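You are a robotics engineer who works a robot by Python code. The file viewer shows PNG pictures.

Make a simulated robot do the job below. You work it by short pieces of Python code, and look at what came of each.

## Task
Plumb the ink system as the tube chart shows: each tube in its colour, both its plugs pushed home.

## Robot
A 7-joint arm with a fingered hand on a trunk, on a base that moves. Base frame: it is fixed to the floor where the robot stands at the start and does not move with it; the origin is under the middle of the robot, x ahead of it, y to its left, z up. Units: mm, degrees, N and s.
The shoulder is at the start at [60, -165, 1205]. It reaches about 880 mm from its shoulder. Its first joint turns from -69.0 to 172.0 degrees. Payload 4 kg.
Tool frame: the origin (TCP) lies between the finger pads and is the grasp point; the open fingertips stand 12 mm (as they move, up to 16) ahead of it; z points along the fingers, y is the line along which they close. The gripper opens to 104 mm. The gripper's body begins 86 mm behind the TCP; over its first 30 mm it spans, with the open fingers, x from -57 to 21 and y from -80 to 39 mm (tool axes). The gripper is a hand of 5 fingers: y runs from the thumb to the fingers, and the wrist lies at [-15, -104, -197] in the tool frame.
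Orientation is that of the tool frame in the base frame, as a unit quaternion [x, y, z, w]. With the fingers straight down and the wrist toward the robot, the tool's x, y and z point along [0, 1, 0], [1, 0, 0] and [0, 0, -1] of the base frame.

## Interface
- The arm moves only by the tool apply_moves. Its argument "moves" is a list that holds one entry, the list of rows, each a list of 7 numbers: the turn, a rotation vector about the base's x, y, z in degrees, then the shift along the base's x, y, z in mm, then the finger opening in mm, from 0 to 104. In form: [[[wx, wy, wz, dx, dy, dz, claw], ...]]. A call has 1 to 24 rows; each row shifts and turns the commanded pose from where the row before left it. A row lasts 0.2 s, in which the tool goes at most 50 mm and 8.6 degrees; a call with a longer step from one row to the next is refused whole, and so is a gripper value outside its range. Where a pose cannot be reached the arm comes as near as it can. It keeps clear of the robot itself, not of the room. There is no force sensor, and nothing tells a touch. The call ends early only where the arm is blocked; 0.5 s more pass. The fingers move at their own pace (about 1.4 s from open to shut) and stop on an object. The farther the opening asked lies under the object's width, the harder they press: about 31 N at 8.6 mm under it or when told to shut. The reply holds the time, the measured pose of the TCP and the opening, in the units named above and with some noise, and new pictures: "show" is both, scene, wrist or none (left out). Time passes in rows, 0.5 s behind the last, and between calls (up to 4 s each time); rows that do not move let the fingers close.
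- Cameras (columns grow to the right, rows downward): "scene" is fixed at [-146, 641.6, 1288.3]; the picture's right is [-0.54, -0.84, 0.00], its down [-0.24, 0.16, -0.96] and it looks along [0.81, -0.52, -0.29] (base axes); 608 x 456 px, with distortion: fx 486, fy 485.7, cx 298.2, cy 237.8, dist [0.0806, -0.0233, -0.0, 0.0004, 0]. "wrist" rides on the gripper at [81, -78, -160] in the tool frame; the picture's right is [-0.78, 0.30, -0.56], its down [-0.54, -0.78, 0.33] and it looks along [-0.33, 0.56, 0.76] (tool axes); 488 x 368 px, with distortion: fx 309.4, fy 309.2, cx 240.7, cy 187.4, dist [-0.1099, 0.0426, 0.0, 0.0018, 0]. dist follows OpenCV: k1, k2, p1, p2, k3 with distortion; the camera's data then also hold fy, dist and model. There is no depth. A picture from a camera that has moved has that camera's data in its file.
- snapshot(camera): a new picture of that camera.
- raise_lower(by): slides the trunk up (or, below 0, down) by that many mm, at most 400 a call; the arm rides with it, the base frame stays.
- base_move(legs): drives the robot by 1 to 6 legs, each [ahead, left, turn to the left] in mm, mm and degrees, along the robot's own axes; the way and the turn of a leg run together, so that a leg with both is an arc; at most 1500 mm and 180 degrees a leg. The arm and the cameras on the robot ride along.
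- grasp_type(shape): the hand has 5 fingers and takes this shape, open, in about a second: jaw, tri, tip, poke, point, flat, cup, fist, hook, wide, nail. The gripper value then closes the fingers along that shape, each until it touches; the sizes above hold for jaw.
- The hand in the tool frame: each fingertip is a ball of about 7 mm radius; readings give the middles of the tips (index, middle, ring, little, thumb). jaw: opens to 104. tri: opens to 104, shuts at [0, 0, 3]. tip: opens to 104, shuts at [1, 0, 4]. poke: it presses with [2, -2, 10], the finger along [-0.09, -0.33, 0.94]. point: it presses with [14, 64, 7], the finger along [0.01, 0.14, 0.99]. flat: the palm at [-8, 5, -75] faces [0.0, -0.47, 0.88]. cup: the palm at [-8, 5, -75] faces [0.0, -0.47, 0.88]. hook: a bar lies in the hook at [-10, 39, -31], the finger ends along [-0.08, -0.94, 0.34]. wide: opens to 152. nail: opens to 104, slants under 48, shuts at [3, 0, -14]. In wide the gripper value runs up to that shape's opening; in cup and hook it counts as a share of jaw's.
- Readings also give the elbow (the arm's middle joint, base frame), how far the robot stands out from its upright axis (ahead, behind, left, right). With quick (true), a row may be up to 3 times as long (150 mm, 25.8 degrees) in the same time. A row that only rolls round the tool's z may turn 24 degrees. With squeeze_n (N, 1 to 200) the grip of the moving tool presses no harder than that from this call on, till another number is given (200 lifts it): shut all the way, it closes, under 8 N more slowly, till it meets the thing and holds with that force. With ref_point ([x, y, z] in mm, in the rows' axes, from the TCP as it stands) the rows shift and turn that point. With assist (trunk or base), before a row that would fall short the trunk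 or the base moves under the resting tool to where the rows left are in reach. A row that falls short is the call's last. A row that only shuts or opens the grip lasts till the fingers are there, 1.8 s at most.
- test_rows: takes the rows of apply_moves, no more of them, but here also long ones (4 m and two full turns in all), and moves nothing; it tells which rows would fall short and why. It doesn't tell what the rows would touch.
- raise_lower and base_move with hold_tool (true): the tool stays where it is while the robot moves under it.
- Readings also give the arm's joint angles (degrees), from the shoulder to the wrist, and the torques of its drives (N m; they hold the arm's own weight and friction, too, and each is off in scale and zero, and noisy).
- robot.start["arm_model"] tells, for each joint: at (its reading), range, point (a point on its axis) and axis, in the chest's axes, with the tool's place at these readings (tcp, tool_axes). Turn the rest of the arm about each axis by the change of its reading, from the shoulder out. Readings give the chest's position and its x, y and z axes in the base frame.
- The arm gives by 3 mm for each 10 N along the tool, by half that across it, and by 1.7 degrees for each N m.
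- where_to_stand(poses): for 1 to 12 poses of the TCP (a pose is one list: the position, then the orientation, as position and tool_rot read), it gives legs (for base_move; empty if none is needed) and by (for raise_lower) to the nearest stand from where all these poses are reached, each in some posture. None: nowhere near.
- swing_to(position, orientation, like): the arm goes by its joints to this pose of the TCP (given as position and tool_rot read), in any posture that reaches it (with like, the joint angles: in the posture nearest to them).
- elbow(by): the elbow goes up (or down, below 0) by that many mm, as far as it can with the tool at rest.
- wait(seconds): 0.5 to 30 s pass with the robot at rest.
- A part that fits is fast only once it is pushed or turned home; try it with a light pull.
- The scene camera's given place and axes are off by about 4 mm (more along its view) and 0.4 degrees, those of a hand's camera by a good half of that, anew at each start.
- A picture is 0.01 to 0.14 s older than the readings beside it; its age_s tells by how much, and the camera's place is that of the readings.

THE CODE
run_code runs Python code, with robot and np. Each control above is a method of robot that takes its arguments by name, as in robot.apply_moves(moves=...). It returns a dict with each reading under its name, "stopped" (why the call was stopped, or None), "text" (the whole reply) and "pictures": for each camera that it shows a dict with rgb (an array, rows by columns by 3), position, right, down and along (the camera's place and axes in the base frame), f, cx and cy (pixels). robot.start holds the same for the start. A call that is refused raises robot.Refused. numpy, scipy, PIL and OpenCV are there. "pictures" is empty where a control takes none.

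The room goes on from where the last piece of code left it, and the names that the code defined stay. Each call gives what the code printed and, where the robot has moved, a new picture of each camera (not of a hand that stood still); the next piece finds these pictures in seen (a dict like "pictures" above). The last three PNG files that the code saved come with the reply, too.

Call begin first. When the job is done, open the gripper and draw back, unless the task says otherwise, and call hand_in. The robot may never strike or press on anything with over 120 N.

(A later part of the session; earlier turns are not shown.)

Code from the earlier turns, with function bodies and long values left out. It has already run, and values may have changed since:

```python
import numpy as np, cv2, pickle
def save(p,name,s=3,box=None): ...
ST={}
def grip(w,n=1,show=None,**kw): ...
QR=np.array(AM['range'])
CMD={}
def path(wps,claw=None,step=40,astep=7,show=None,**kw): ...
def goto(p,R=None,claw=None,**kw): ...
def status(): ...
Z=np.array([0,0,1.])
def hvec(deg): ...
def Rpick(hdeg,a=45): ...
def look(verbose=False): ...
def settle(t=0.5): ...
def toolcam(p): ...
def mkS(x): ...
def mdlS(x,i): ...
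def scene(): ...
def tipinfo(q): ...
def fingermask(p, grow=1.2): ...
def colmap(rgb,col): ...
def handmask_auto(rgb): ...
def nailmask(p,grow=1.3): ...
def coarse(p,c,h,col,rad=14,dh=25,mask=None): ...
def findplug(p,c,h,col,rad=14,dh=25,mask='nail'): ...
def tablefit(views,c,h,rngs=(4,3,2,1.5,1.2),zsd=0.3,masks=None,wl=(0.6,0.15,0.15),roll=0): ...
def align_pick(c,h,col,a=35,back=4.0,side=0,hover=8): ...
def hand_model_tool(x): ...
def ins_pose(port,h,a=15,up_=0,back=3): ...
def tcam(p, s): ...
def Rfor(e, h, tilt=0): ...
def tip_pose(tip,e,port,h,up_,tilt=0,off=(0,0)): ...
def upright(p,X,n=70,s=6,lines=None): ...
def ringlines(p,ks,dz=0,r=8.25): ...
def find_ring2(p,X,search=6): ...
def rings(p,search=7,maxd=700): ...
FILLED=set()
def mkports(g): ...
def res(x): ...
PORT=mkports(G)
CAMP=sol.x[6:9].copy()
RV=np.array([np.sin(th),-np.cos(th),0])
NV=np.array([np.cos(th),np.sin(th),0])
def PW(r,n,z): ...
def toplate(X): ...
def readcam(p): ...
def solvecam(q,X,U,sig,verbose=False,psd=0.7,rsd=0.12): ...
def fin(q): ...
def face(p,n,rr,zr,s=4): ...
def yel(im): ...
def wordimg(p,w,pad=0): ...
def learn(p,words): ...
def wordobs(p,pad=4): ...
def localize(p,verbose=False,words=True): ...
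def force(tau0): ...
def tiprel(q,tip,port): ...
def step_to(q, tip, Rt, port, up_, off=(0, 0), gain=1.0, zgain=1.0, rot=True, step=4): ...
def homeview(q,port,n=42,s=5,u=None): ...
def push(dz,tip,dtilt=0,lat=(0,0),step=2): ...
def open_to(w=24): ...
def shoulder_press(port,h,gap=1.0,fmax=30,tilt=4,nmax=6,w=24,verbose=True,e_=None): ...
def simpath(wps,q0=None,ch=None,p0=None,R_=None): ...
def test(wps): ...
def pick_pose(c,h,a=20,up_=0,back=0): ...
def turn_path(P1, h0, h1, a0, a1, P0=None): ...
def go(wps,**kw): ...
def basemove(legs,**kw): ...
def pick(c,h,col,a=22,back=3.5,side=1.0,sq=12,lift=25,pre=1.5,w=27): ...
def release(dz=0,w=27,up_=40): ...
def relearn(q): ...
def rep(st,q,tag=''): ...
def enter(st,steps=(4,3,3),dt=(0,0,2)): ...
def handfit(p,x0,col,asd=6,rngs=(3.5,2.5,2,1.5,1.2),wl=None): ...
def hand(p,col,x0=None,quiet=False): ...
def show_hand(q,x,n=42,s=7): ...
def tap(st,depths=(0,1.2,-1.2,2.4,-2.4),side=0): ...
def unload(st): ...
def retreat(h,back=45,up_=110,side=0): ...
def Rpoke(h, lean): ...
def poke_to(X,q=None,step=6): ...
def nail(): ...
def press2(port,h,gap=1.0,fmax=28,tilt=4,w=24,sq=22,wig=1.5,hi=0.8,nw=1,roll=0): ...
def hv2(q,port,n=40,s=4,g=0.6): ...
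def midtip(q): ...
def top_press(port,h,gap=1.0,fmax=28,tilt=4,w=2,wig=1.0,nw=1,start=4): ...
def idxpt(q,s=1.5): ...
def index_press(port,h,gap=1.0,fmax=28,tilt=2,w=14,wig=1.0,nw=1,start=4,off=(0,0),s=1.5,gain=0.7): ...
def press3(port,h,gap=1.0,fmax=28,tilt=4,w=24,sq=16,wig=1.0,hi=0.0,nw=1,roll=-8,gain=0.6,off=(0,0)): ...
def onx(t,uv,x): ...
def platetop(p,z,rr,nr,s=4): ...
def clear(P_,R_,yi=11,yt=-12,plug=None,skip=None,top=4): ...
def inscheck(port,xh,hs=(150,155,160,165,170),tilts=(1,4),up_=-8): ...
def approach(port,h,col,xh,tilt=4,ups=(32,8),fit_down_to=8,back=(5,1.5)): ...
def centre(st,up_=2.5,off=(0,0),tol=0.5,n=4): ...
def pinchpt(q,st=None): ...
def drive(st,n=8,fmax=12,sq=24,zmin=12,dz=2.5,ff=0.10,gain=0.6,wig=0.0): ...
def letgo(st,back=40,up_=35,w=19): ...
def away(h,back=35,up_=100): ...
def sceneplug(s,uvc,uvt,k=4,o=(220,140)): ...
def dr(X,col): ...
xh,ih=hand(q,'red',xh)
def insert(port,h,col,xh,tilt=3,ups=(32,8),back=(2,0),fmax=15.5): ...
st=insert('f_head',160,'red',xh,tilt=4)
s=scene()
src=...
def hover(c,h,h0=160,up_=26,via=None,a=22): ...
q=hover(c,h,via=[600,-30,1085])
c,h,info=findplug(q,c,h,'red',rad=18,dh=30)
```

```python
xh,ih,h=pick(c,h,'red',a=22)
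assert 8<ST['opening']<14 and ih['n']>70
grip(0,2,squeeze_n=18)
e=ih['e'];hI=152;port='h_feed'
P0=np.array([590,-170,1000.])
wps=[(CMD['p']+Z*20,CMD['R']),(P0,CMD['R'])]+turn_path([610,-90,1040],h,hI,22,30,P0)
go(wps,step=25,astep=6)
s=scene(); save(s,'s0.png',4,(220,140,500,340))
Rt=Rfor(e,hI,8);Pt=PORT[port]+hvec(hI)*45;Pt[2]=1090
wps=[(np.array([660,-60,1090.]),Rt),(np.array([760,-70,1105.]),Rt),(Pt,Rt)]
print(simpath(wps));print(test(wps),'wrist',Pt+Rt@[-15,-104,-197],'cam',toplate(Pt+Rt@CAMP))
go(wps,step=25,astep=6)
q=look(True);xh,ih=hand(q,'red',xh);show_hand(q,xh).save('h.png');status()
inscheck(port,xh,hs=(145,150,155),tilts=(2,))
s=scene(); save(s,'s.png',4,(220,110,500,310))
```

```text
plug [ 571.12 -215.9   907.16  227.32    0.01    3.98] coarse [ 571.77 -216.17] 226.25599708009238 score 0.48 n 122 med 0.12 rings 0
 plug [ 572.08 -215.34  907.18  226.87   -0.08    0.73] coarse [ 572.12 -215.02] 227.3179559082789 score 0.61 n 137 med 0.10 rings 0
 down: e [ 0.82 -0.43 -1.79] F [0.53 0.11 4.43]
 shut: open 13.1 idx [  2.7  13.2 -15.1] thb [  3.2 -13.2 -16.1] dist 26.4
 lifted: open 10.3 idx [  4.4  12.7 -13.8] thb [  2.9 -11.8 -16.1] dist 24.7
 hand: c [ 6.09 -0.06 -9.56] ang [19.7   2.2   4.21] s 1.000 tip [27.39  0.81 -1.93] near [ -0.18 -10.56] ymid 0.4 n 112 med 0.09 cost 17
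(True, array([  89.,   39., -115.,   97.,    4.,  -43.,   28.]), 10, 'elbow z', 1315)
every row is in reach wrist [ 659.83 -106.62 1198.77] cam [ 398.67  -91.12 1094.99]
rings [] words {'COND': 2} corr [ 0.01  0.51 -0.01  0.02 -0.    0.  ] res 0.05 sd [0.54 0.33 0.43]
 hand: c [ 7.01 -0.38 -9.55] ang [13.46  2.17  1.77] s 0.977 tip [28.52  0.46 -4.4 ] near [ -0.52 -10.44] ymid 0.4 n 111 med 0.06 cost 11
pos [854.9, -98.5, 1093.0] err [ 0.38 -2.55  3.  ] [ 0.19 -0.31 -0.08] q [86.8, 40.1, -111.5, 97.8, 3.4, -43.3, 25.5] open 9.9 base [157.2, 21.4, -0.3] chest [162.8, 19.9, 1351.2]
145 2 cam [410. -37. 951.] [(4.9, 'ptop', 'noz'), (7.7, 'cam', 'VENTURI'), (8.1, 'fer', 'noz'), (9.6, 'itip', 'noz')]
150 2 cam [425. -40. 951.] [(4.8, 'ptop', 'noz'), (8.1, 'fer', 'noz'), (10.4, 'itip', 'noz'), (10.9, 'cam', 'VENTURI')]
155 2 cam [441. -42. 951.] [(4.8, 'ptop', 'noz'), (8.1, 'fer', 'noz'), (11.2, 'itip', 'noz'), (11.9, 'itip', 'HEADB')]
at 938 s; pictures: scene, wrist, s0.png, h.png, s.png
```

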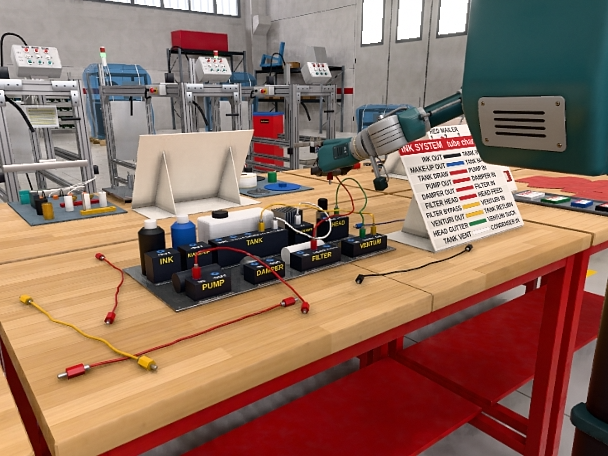

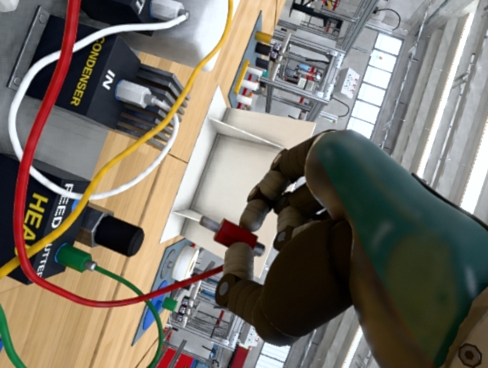

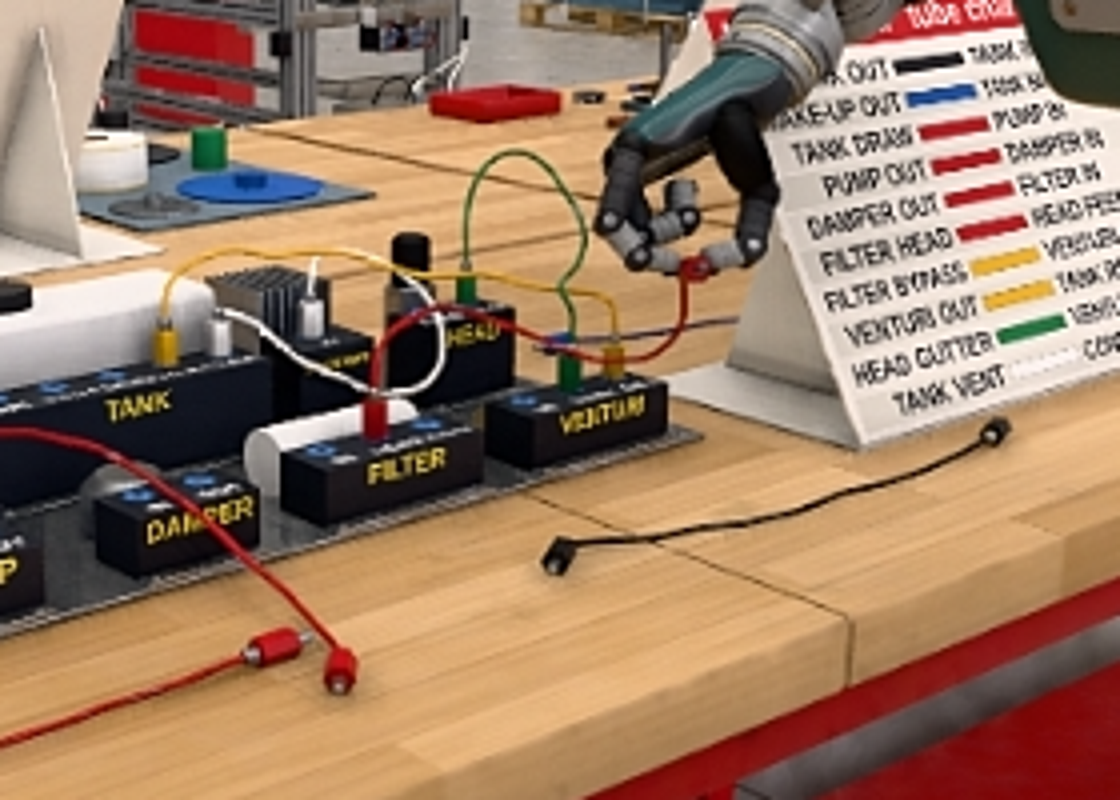

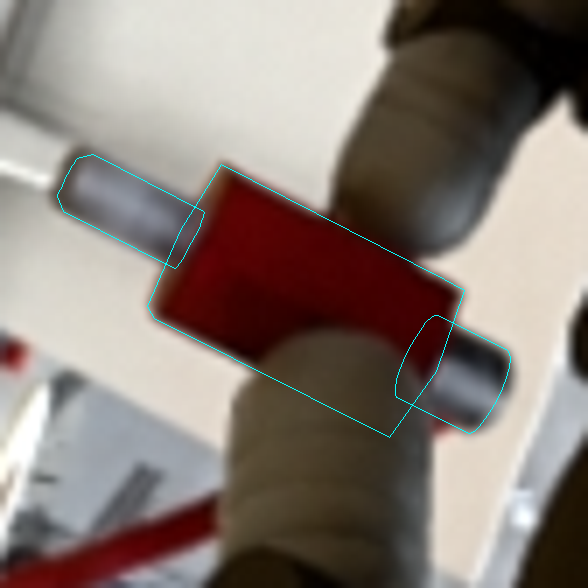

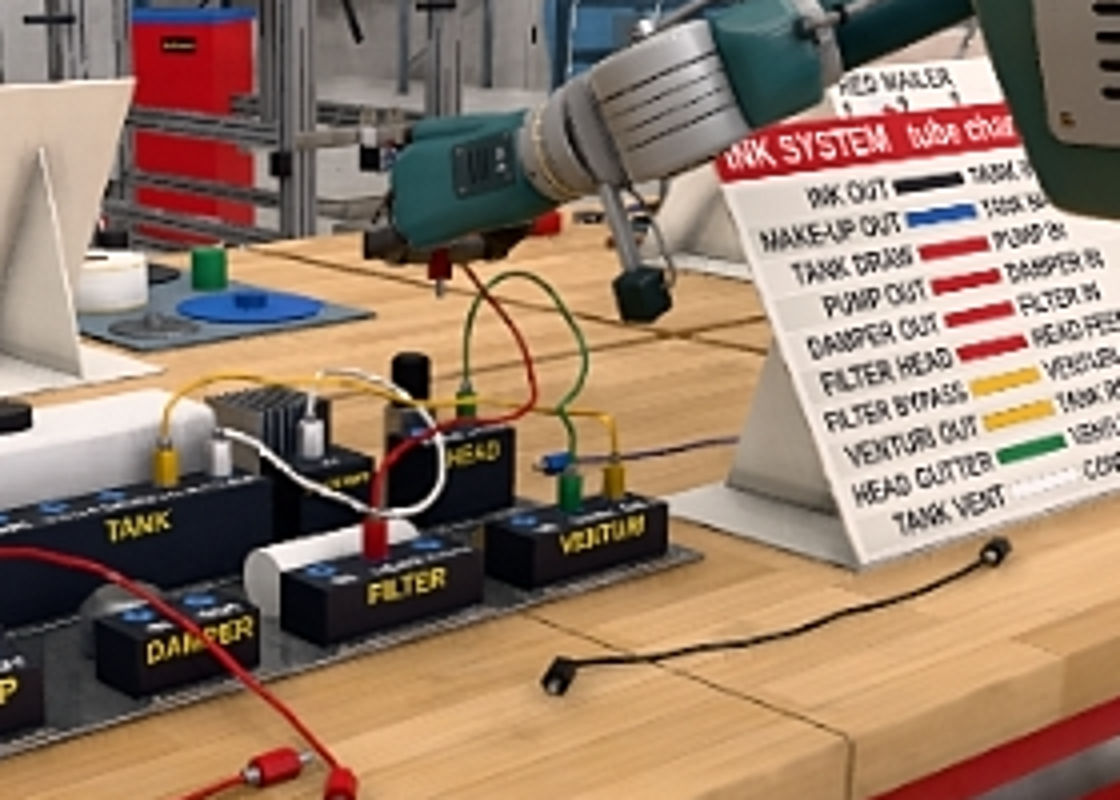

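```python
st=approach('h_feed',151,'red',xh,tilt=3,ups=(65,34),back=(4,3))
save(st['q'],'w.png',2); s=scene(); save(s,'s.png',4,(220,110,500,310))
```

```text
hand: c [ 6.41 -0.63 -9.67] ang [14.6   0.    5.18] s 0.977 tip [27.81 -0.63 -4.09] near [ -0.63 -10.48] ymid -0.4 n 104 med 0.07 cost 12
 up 65 tip [ 0.21 -5.6  65.42] lean r,n [-0.8  3.1] nr 0 nw 2 corr [ 0.11 -0.04 -0.1 ] cam [ 429.25  -46.13 1027.7 ]
 hand: c [ 6.48 -0.   -9.63] ang [20.    2.36 -3.15] s 0.993 tip [27.59  0.92 -1.94] near [ -0.14 -10.78] ymid -0.4 n 59 med 0.06 cost 5
 up 34 tip [-0.44 -1.41 32.69] lean r,n [1.4 2.4] nr 0 nw 4 corr [-0.48 -0.96 -0.01] cam [426.34 -41.58 993.72]
 clear [(4.4, 'ptop', 'noz'), (7.6, 'fer', 'noz'), (10.3, 'itip', 'noz'), (12.5, 'cam', 'VENTURI')]
at 942 s; pictures: scene, wrist, app.png, w.png, s.png
```

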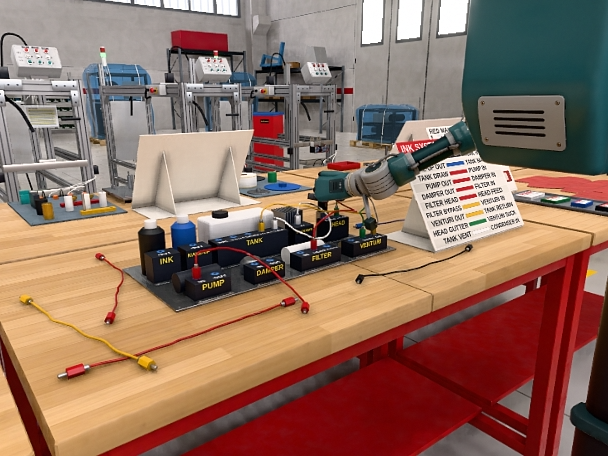

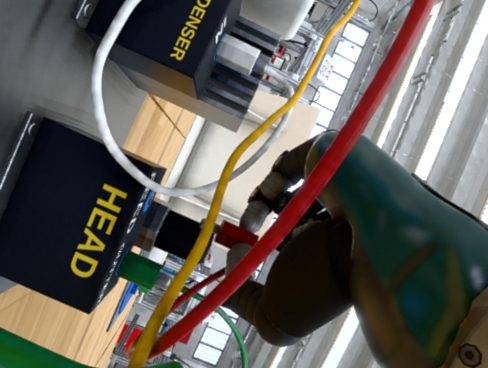

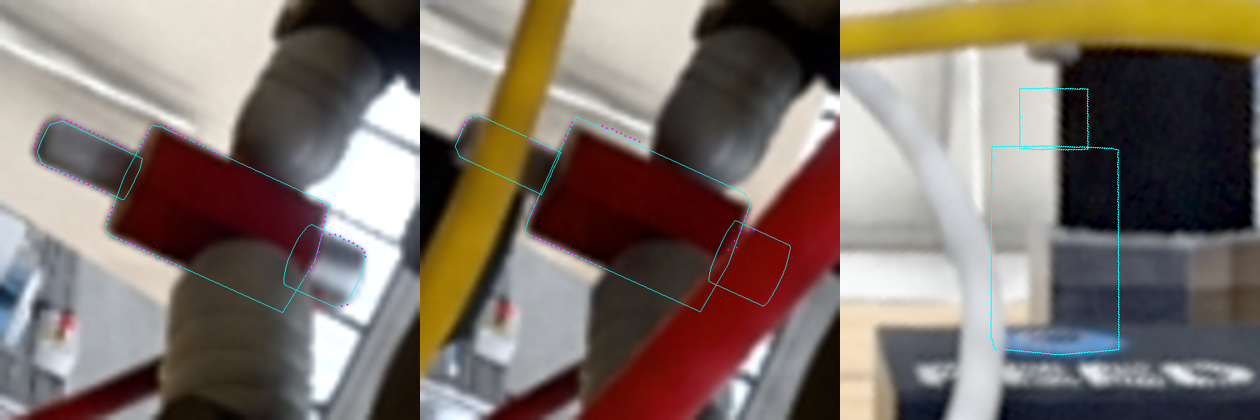

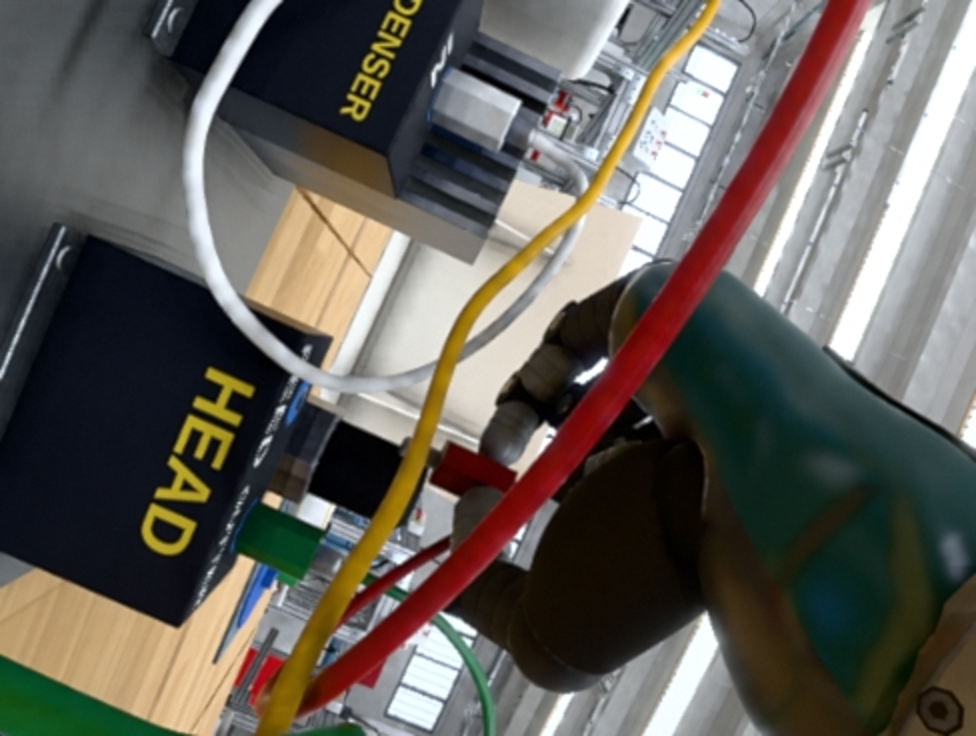

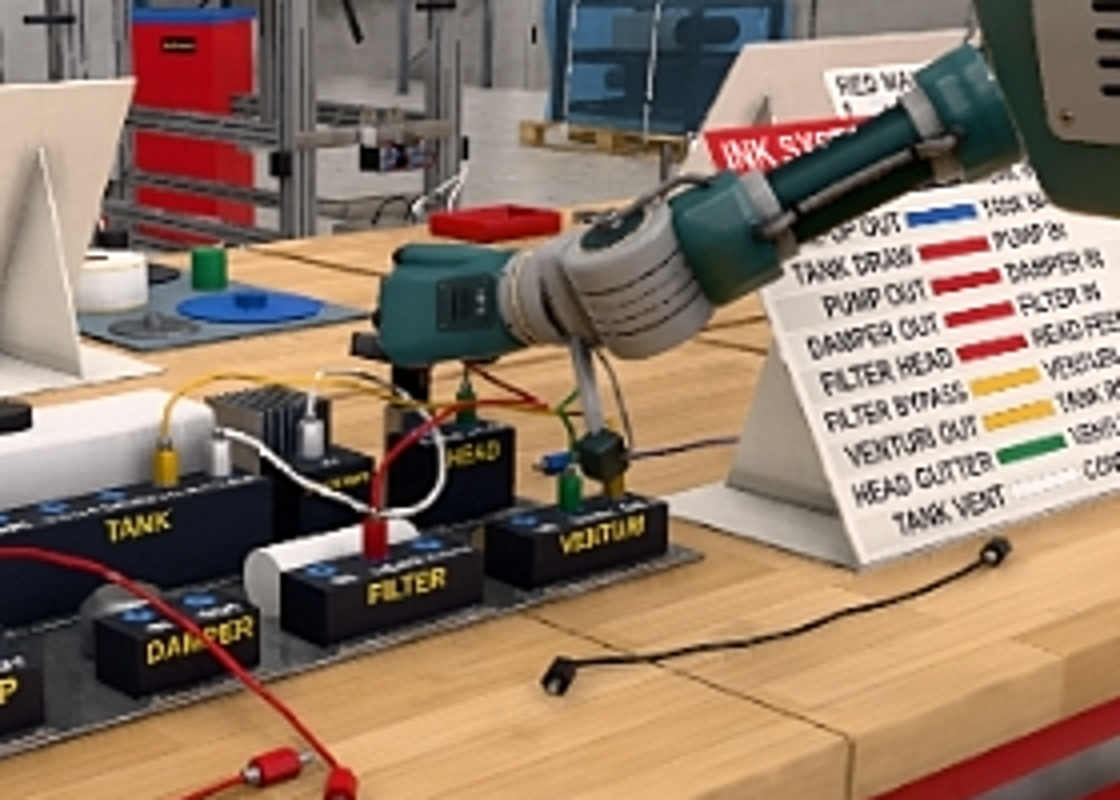

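```python
st=approach('h_feed',151,'red',st['xh'],tilt=3,ups=(20,8),back=(1,0))
save(st['q'],'w.png',2)
```

```text
hand: c [ 6.38 -0.65 -9.6 ] ang [15.92  0.86  2.45] s 0.987 tip [27.87 -0.31 -3.47] near [ -0.7  -10.48] ymid -0.4 n 96 med 0.09 cost 10
 up 20 tip [ 1.04 -0.82 19.2 ] lean r,n [2.1 1.1] nr 0 nw 4 corr [ 0.06 -0.55  0.21] cam [428.2  -41.73 981.72]
 hand: c [ 7.42 -0.69 -9.16] ang [17.48  2.09 -1.18] s 0.963 tip [28.2   0.1  -2.61] near [ -0.85 -10.45] ymid -0.4 n 82 med 0.10 cost 14
 up 8 tip [0.26 0.88 7.96] lean r,n [1.9 0.5] nr 0 nw 4 corr [-0.13  0.44 -0.15] cam [426.97 -40.8  975.31]
 clear [(5.3, 'ptop', 'noz'), (8.7, 'fer', 'noz'), (10.5, 'itip', 'noz'), (14.1, 'itip', 'HEADB')]
at 945 s; pictures: scene, wrist, app.png, w.png
```

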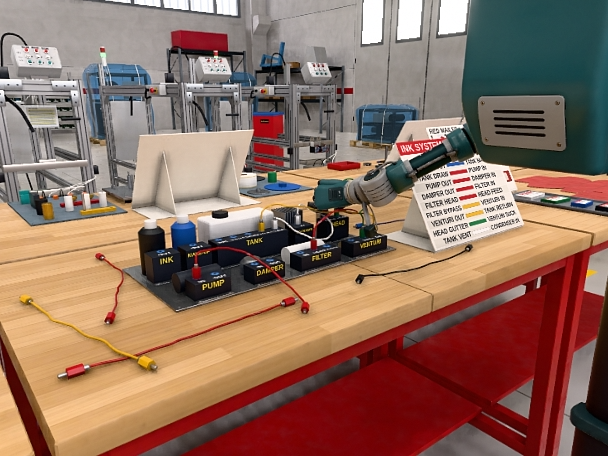

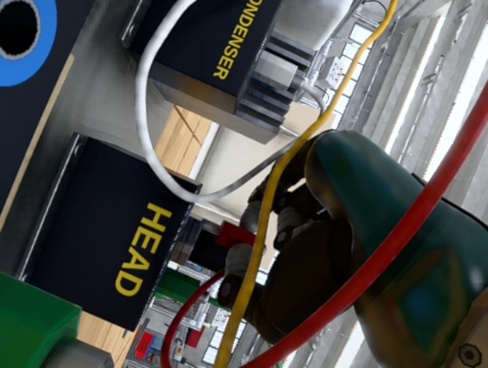

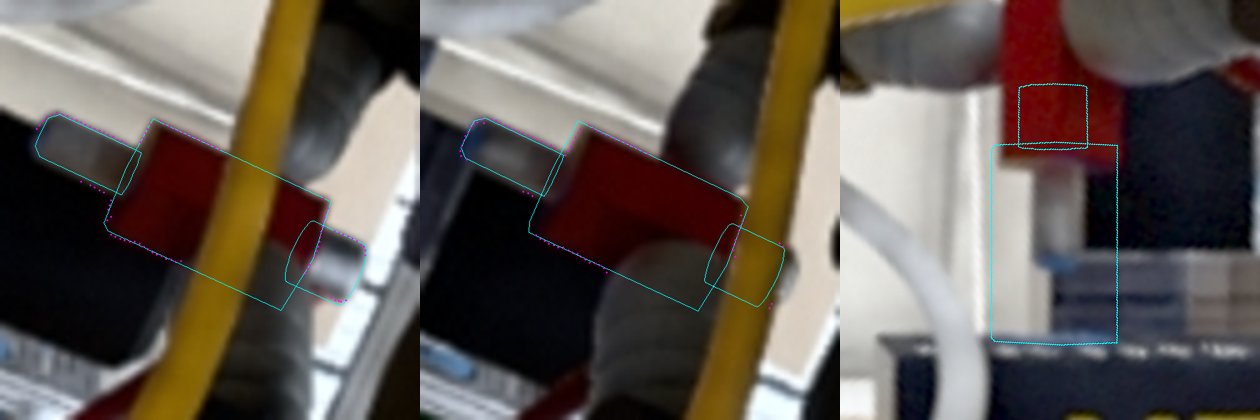

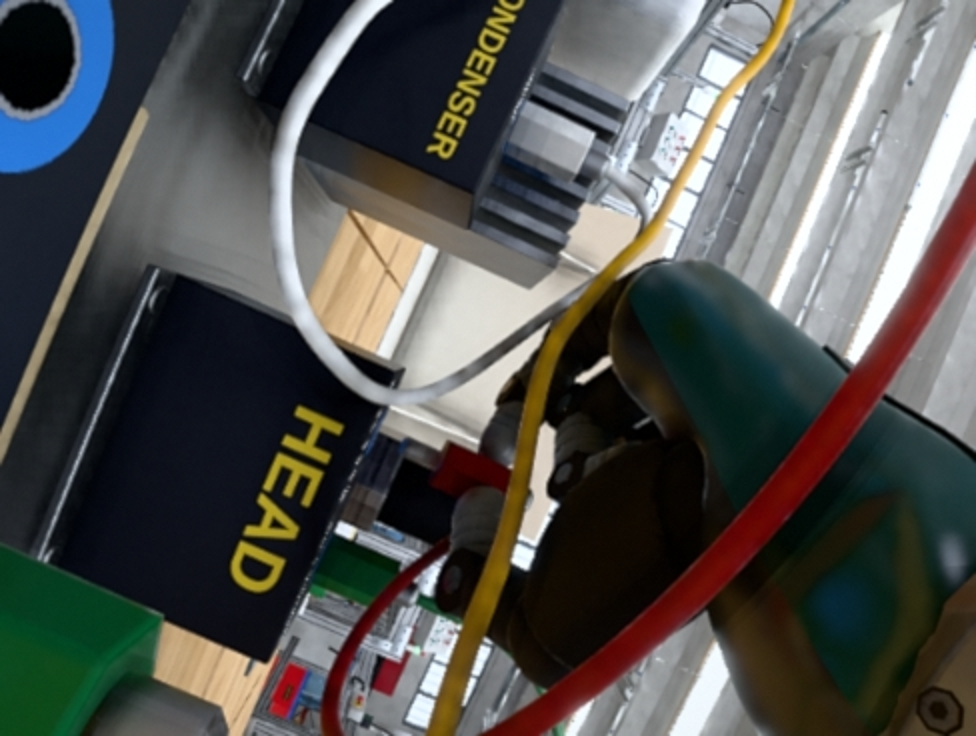

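```python
st['tip']=np.array([28.3,-0.2,-3.2])
ok=tap(st);print(ok)
if ok: drive(st,n=12,fmax=15.5,zmin=9)
```

```text
centre tip [ 0.85 -0.05  2.85] F [-0. -0. -0.] nw 5 nr 0 cam z 969.9 dist 24.1
  centre tip [-0.78  0.65  1.89] F [-0. -0. -0.] nw 5 nr 0 cam z 969.0 dist 24.1
  centre tip [-0.07 -0.4   1.91] F [-0. -0. -0.] nw 5 nr 0 cam z 969.0 dist 24.1
  tap 0.0 tip [-0.16 -0.25 -2.72] F [-0.29  0.12  3.17] nw 5 nr 0 cam z 964.2 dist 24.2
True
   start pinch [ 0.67  1.   22.58] F [ 2.12 -0.34  0.14] nw 5 cam z 963.6 dist 22.4
   upright pinch [ 0.56 -0.11 22.33] F [ 2.34  0.21 -0.95] nw 5 cam z 963.3 dist 22.8
   push pinch [ 0.1   0.22 21.91] F [-1.48 -1.44  4.07] nw 5 cam z 963.1 dist 22.8
   push pinch [-0.02 -0.1  20.4 ] F [ 2.45 -1.79  3.43] nw 5 cam z 961.1 dist 23.5
   push pinch [-0.03 -0.39 18.72] F [ 1.04 -1.64  5.09] nw 5 cam z 959.4 dist 23.5
   push pinch [-0.14  0.13 17.89] F [-1.54 -2.41  9.09] nw 5 cam z 958.2 dist 23.5
   push pinch [-0.24  0.07 16.79] F [-1.74 -1.7  10.83] nw 5 cam z 957.2 dist 23.9
   push pinch [-0.68  0.44 15.34] F [-0.08 -1.28 11.91] nw 3 cam z 955.7 dist 23.2
   push pinch [-0.9  -0.44 14.82] F [ 3.3  -1.07 11.4 ] nw 3 cam z 954.6 dist 23.2
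   push pinch [-1.21 -1.19 13.18] F [-0.74 -0.59 15.52] nw 3 cam z 952.4 dist 23.2
at 958 s; pictures: scene, wrist, ent.png, drv.png
```

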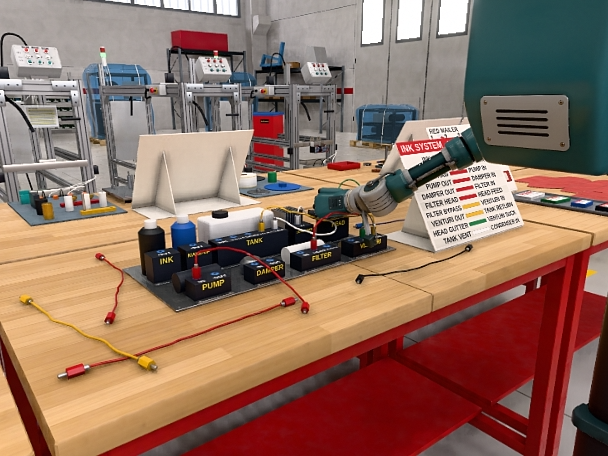

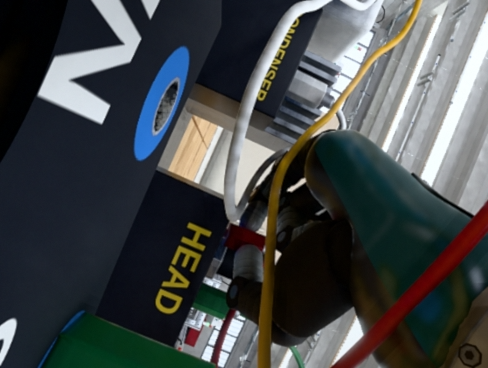

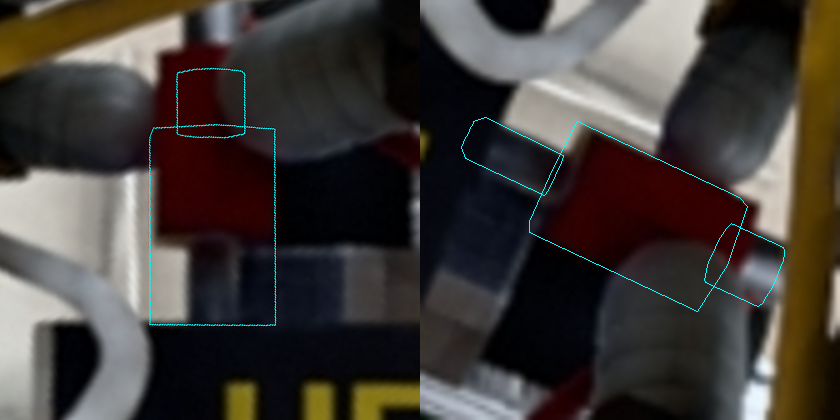

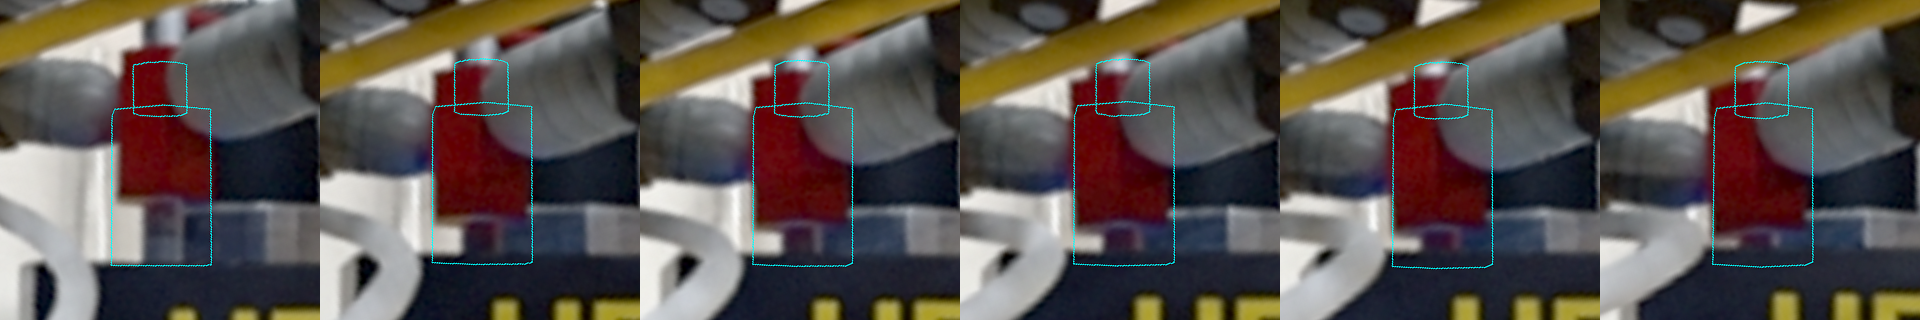

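```python
goto(CMD['p']+RV*1.6+NV*0.8,step=1);q=look();a=hv2(q,'h_feed')
drive(st,n=2,fmax=19,zmin=9)
```

```text
start pinch [-0.44 -0.46  9.87] F [-1.44  1.55 11.63] nw 3 cam z 950.1 dist 23.2
   push pinch [-0.39 -0.47  9.8 ] F [-0.31  2.05 12.86] nw 3 cam z 950.0 dist 23.2
   push pinch [-0.27 -0.43  9.63] F [-1.89  1.92 17.27] nw 3 cam z 949.0 dist 23.2
at 960 s; pictures: scene, wrist, drv.png
```

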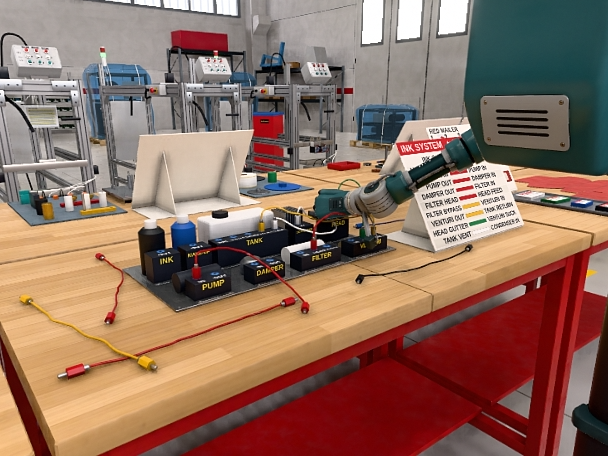

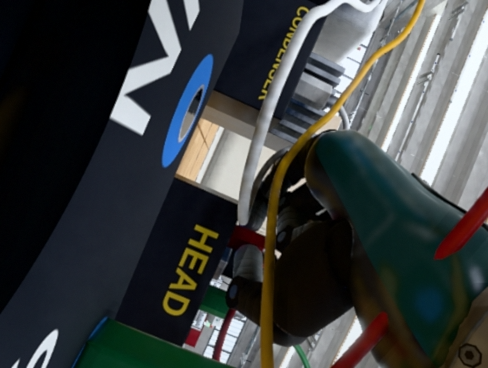

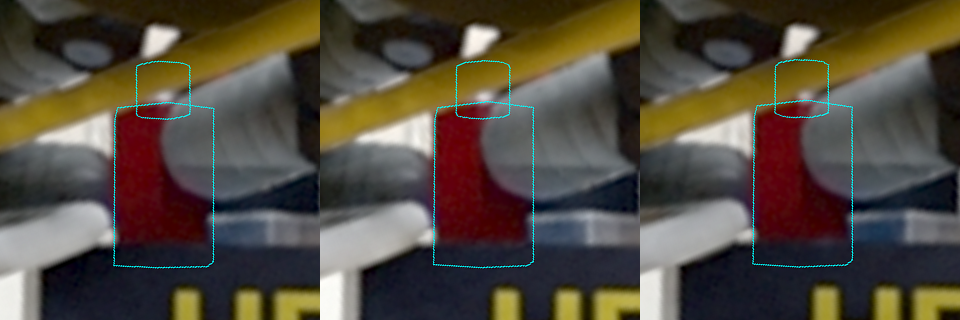

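```python
q=letgo(st,35,40);save(q,'w.png',2)
s=scene(); save(s,'s.png',5,(260,130,460,290))
```

```text
at 965 s; pictures: scene, wrist, hv.png, w.png, s.png
```

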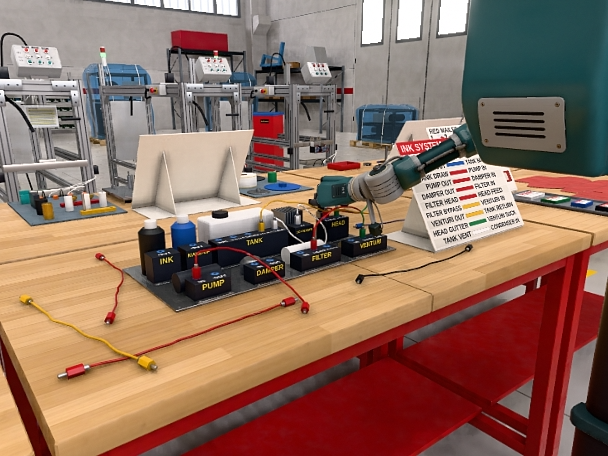

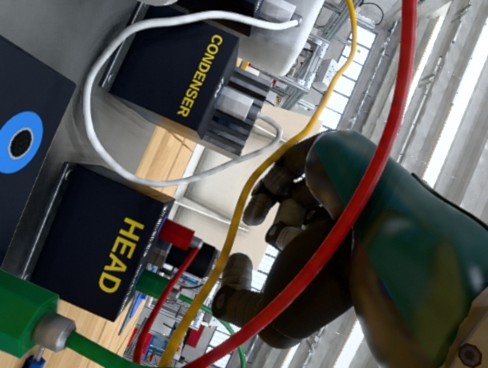

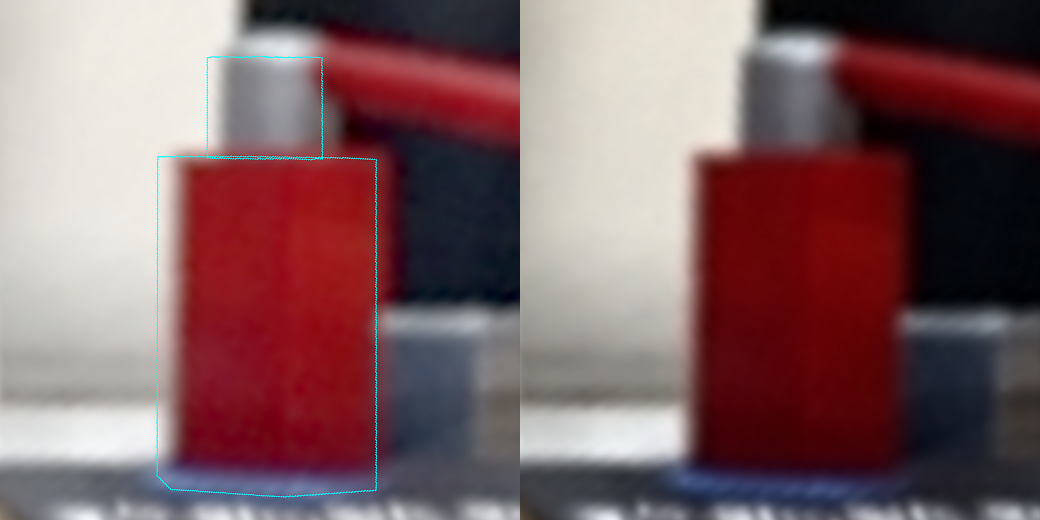

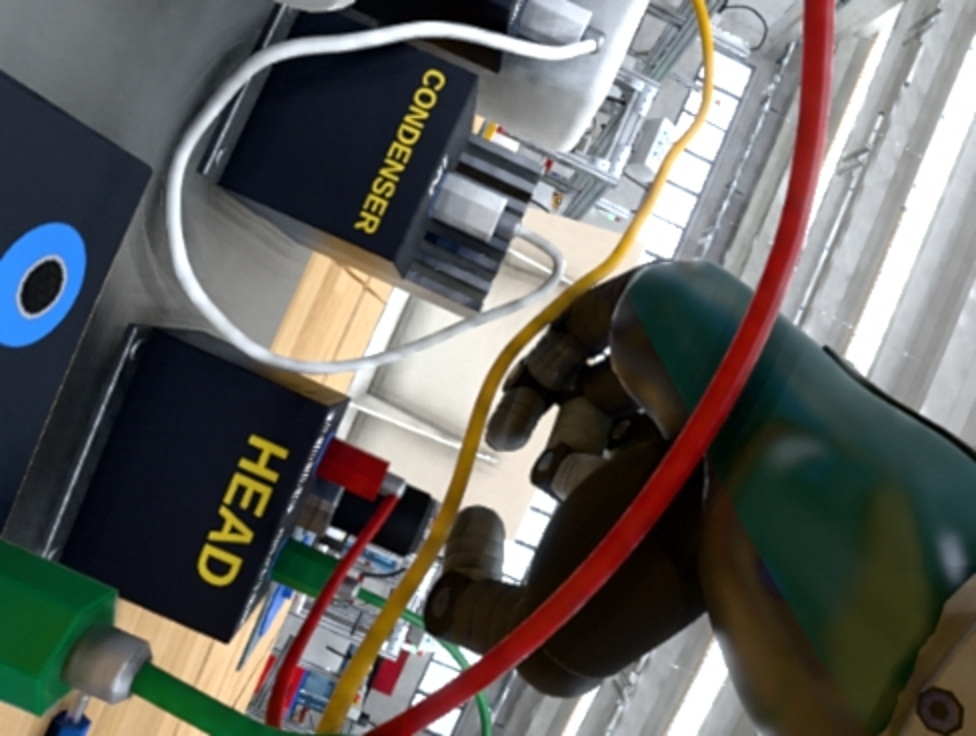

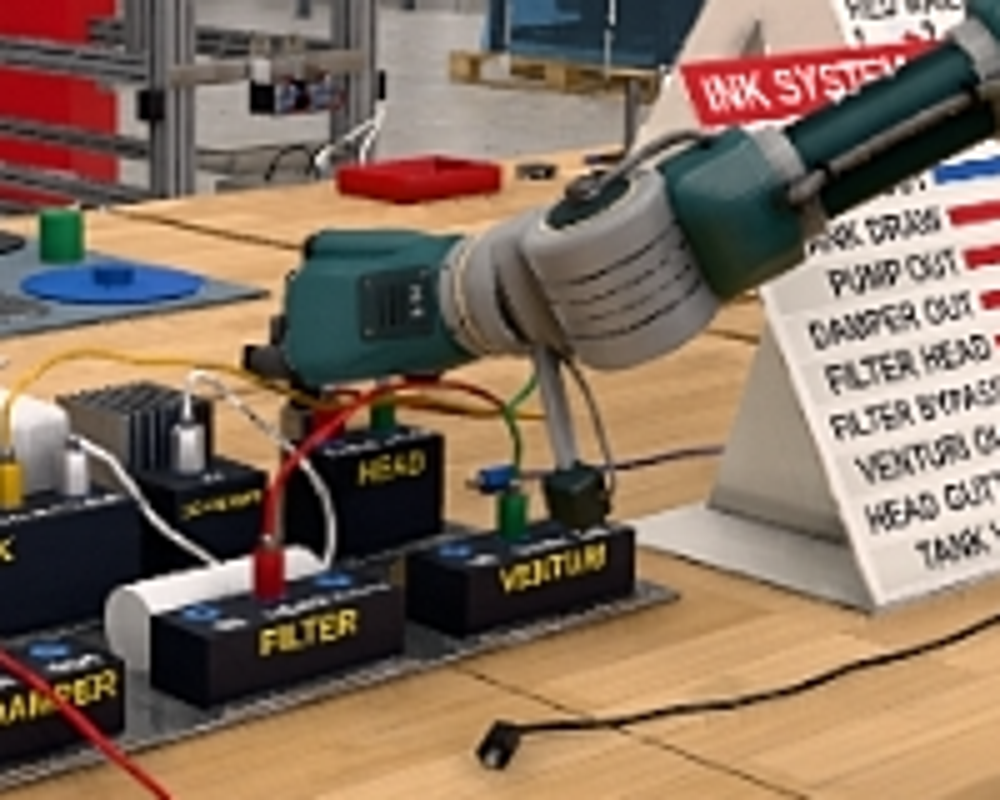

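```python
q=index_press('h_feed',151,0.5,fmax=20,tilt=5)
```

```text
start idx [ 0.32  0.32 41.65] F [-0. -0. -0.] nw 3 tip [  3.4  14.1 -13.4] cmd [0. 0.]
   dz -5.0 idx [ 0.1  -1.03 36.86] F [-0.26  0.05  0.06] nw 3 tip [  3.4  14.1 -13.4] cmd [-0.23 -0.23]
   dz -10.0 idx [-0.9   0.72 35.23] F [-0.11 -0.18  3.69] nw 3 tip [  3.1  14.8 -14.1] cmd [-0.3  0.5]
   dz -15.0 idx [-0.88  0.93 34.43] F [-2.21 -0.19 10.45] nw 3 tip [  3.1  14.8 -14.1] cmd [ 0.33 -0.  ]
   dz -20.0 idx [-1.39  0.69 33.55] F [ 0.76 -0.06 17.01] nw 3 tip [  3.5  15.1 -14.3] cmd [ 0.95 -0.66]
   dz -22.5 idx [-1.58  0.19 33.58] F [-1.33 -0.13 20.3 ] nw 3 tip [  3.5  15.1 -14.3] cmd [ 1.93 -1.14]
   wiggled idx [-0.73 -0.9  33.38] F [ 1.35  1.73 18.09] nw 3 tip [  3.5  15.1 -14.3] cmd [ 3.03 -1.27]
at 979 s; pictures: scene, wrist, prs.png, hv.png
```

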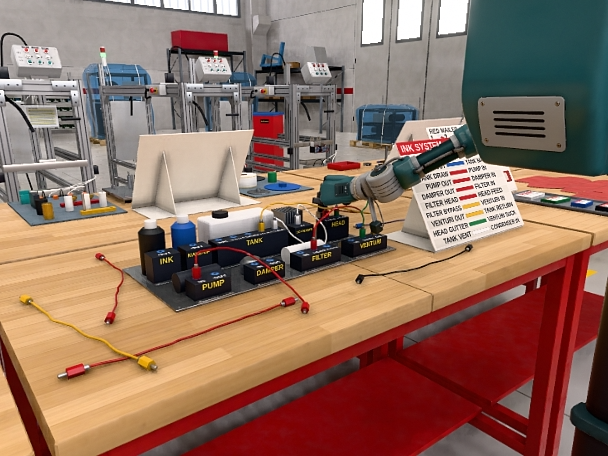

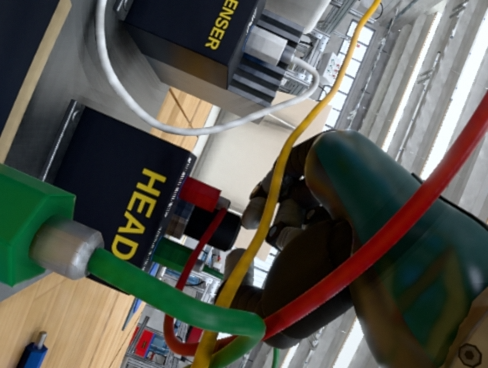

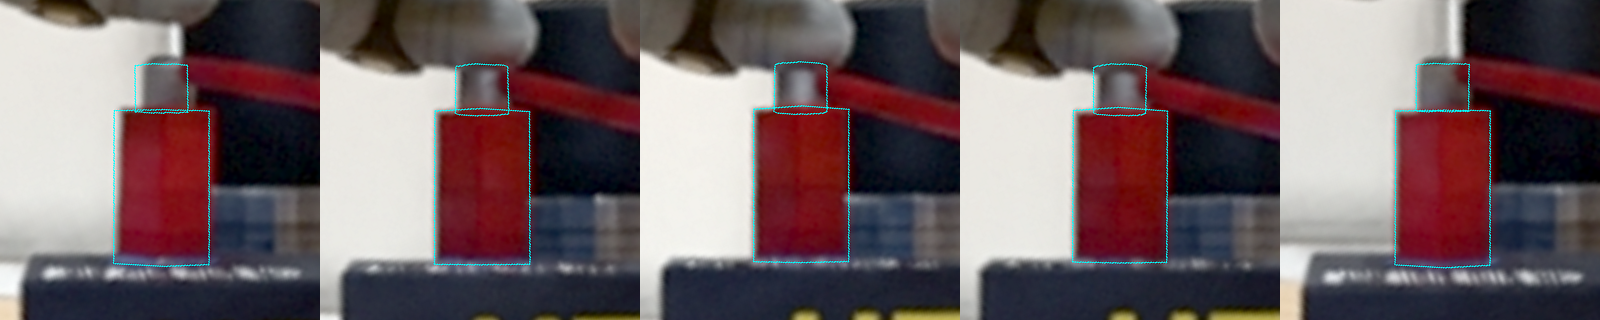

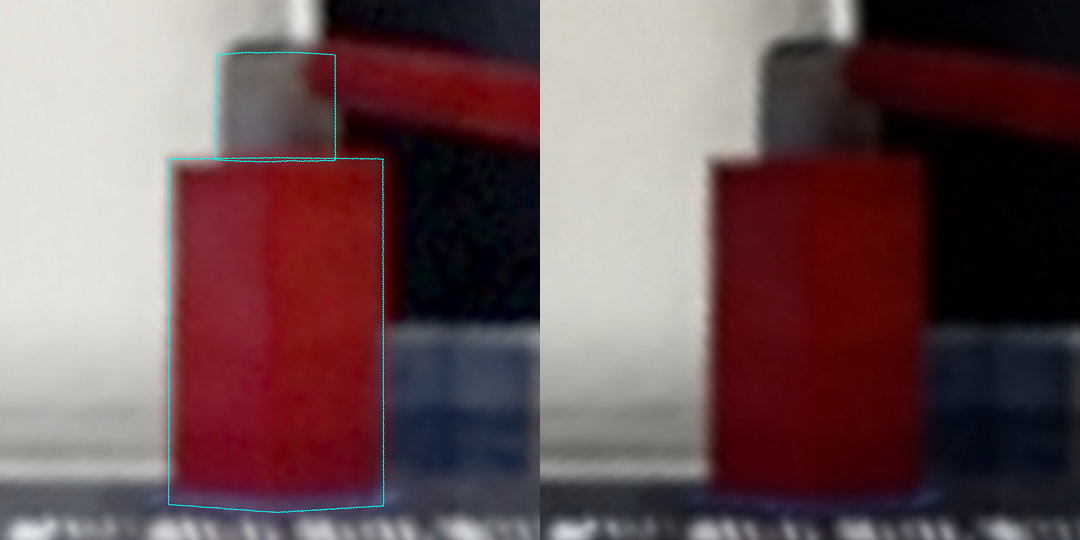

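```python
FILLED.add('h_feed')
A=hvec(151)
path([(CMD['p']+A*15+Z*35,CMD['R']),(CMD['p']+A*50+Z*90,CMD['R']),(np.array([720,0,1110.]),CMD['R'])],step=15);grip(27,2)
s=scene(); save(s,'s.png',4,(220,140,500,340));print(QR.T)
c,h=sceneplug(s,(340,666),(340,690))
q=hover(c,h,h0=151,via=[600,120,1100])
c,h,info=findplug(q,c,h,'red',rad=14,dh=30)
```

```text
[[ -66.  -23. -147.    2. -164. -115. -172.]
 [ 170.  147.  147.  144.  164.  115.  172.]]
scene plug [551.21 178.72 907.2 ] 146.2866771432092
(True, array([ 58.,  23., -95.,  96.,  63., -35.,  27.]), 21, 'elbow z', 1179)
rings ['ink_out', 'p_out'] words {'PUMP': 3} corr [-0.02 -0.01 -0.19  0.01 -0.02 -0.01] res 0.06 sd [0.32 0.35 0.42]
pos [553.4, 176.7, 922.0] err [ 1.78 -1.5   3.39] [ 0.06  0.04 -0.17] q [57.7, 23.2, -94.3, 97.2, 62.1, -35.9, 27.2] open 26.0 base [157.1, 21.4, -0.3] chest [160.7, 20.9, 1349.8]
 plug [546.41 180.98 907.19 143.28   0.03   4.59] coarse [546.17 180.44] 140.2866771432092 score 0.69 n 136 med 0.11 rings 2
at 989 s; pictures: scene, wrist, s.png, w.png
```

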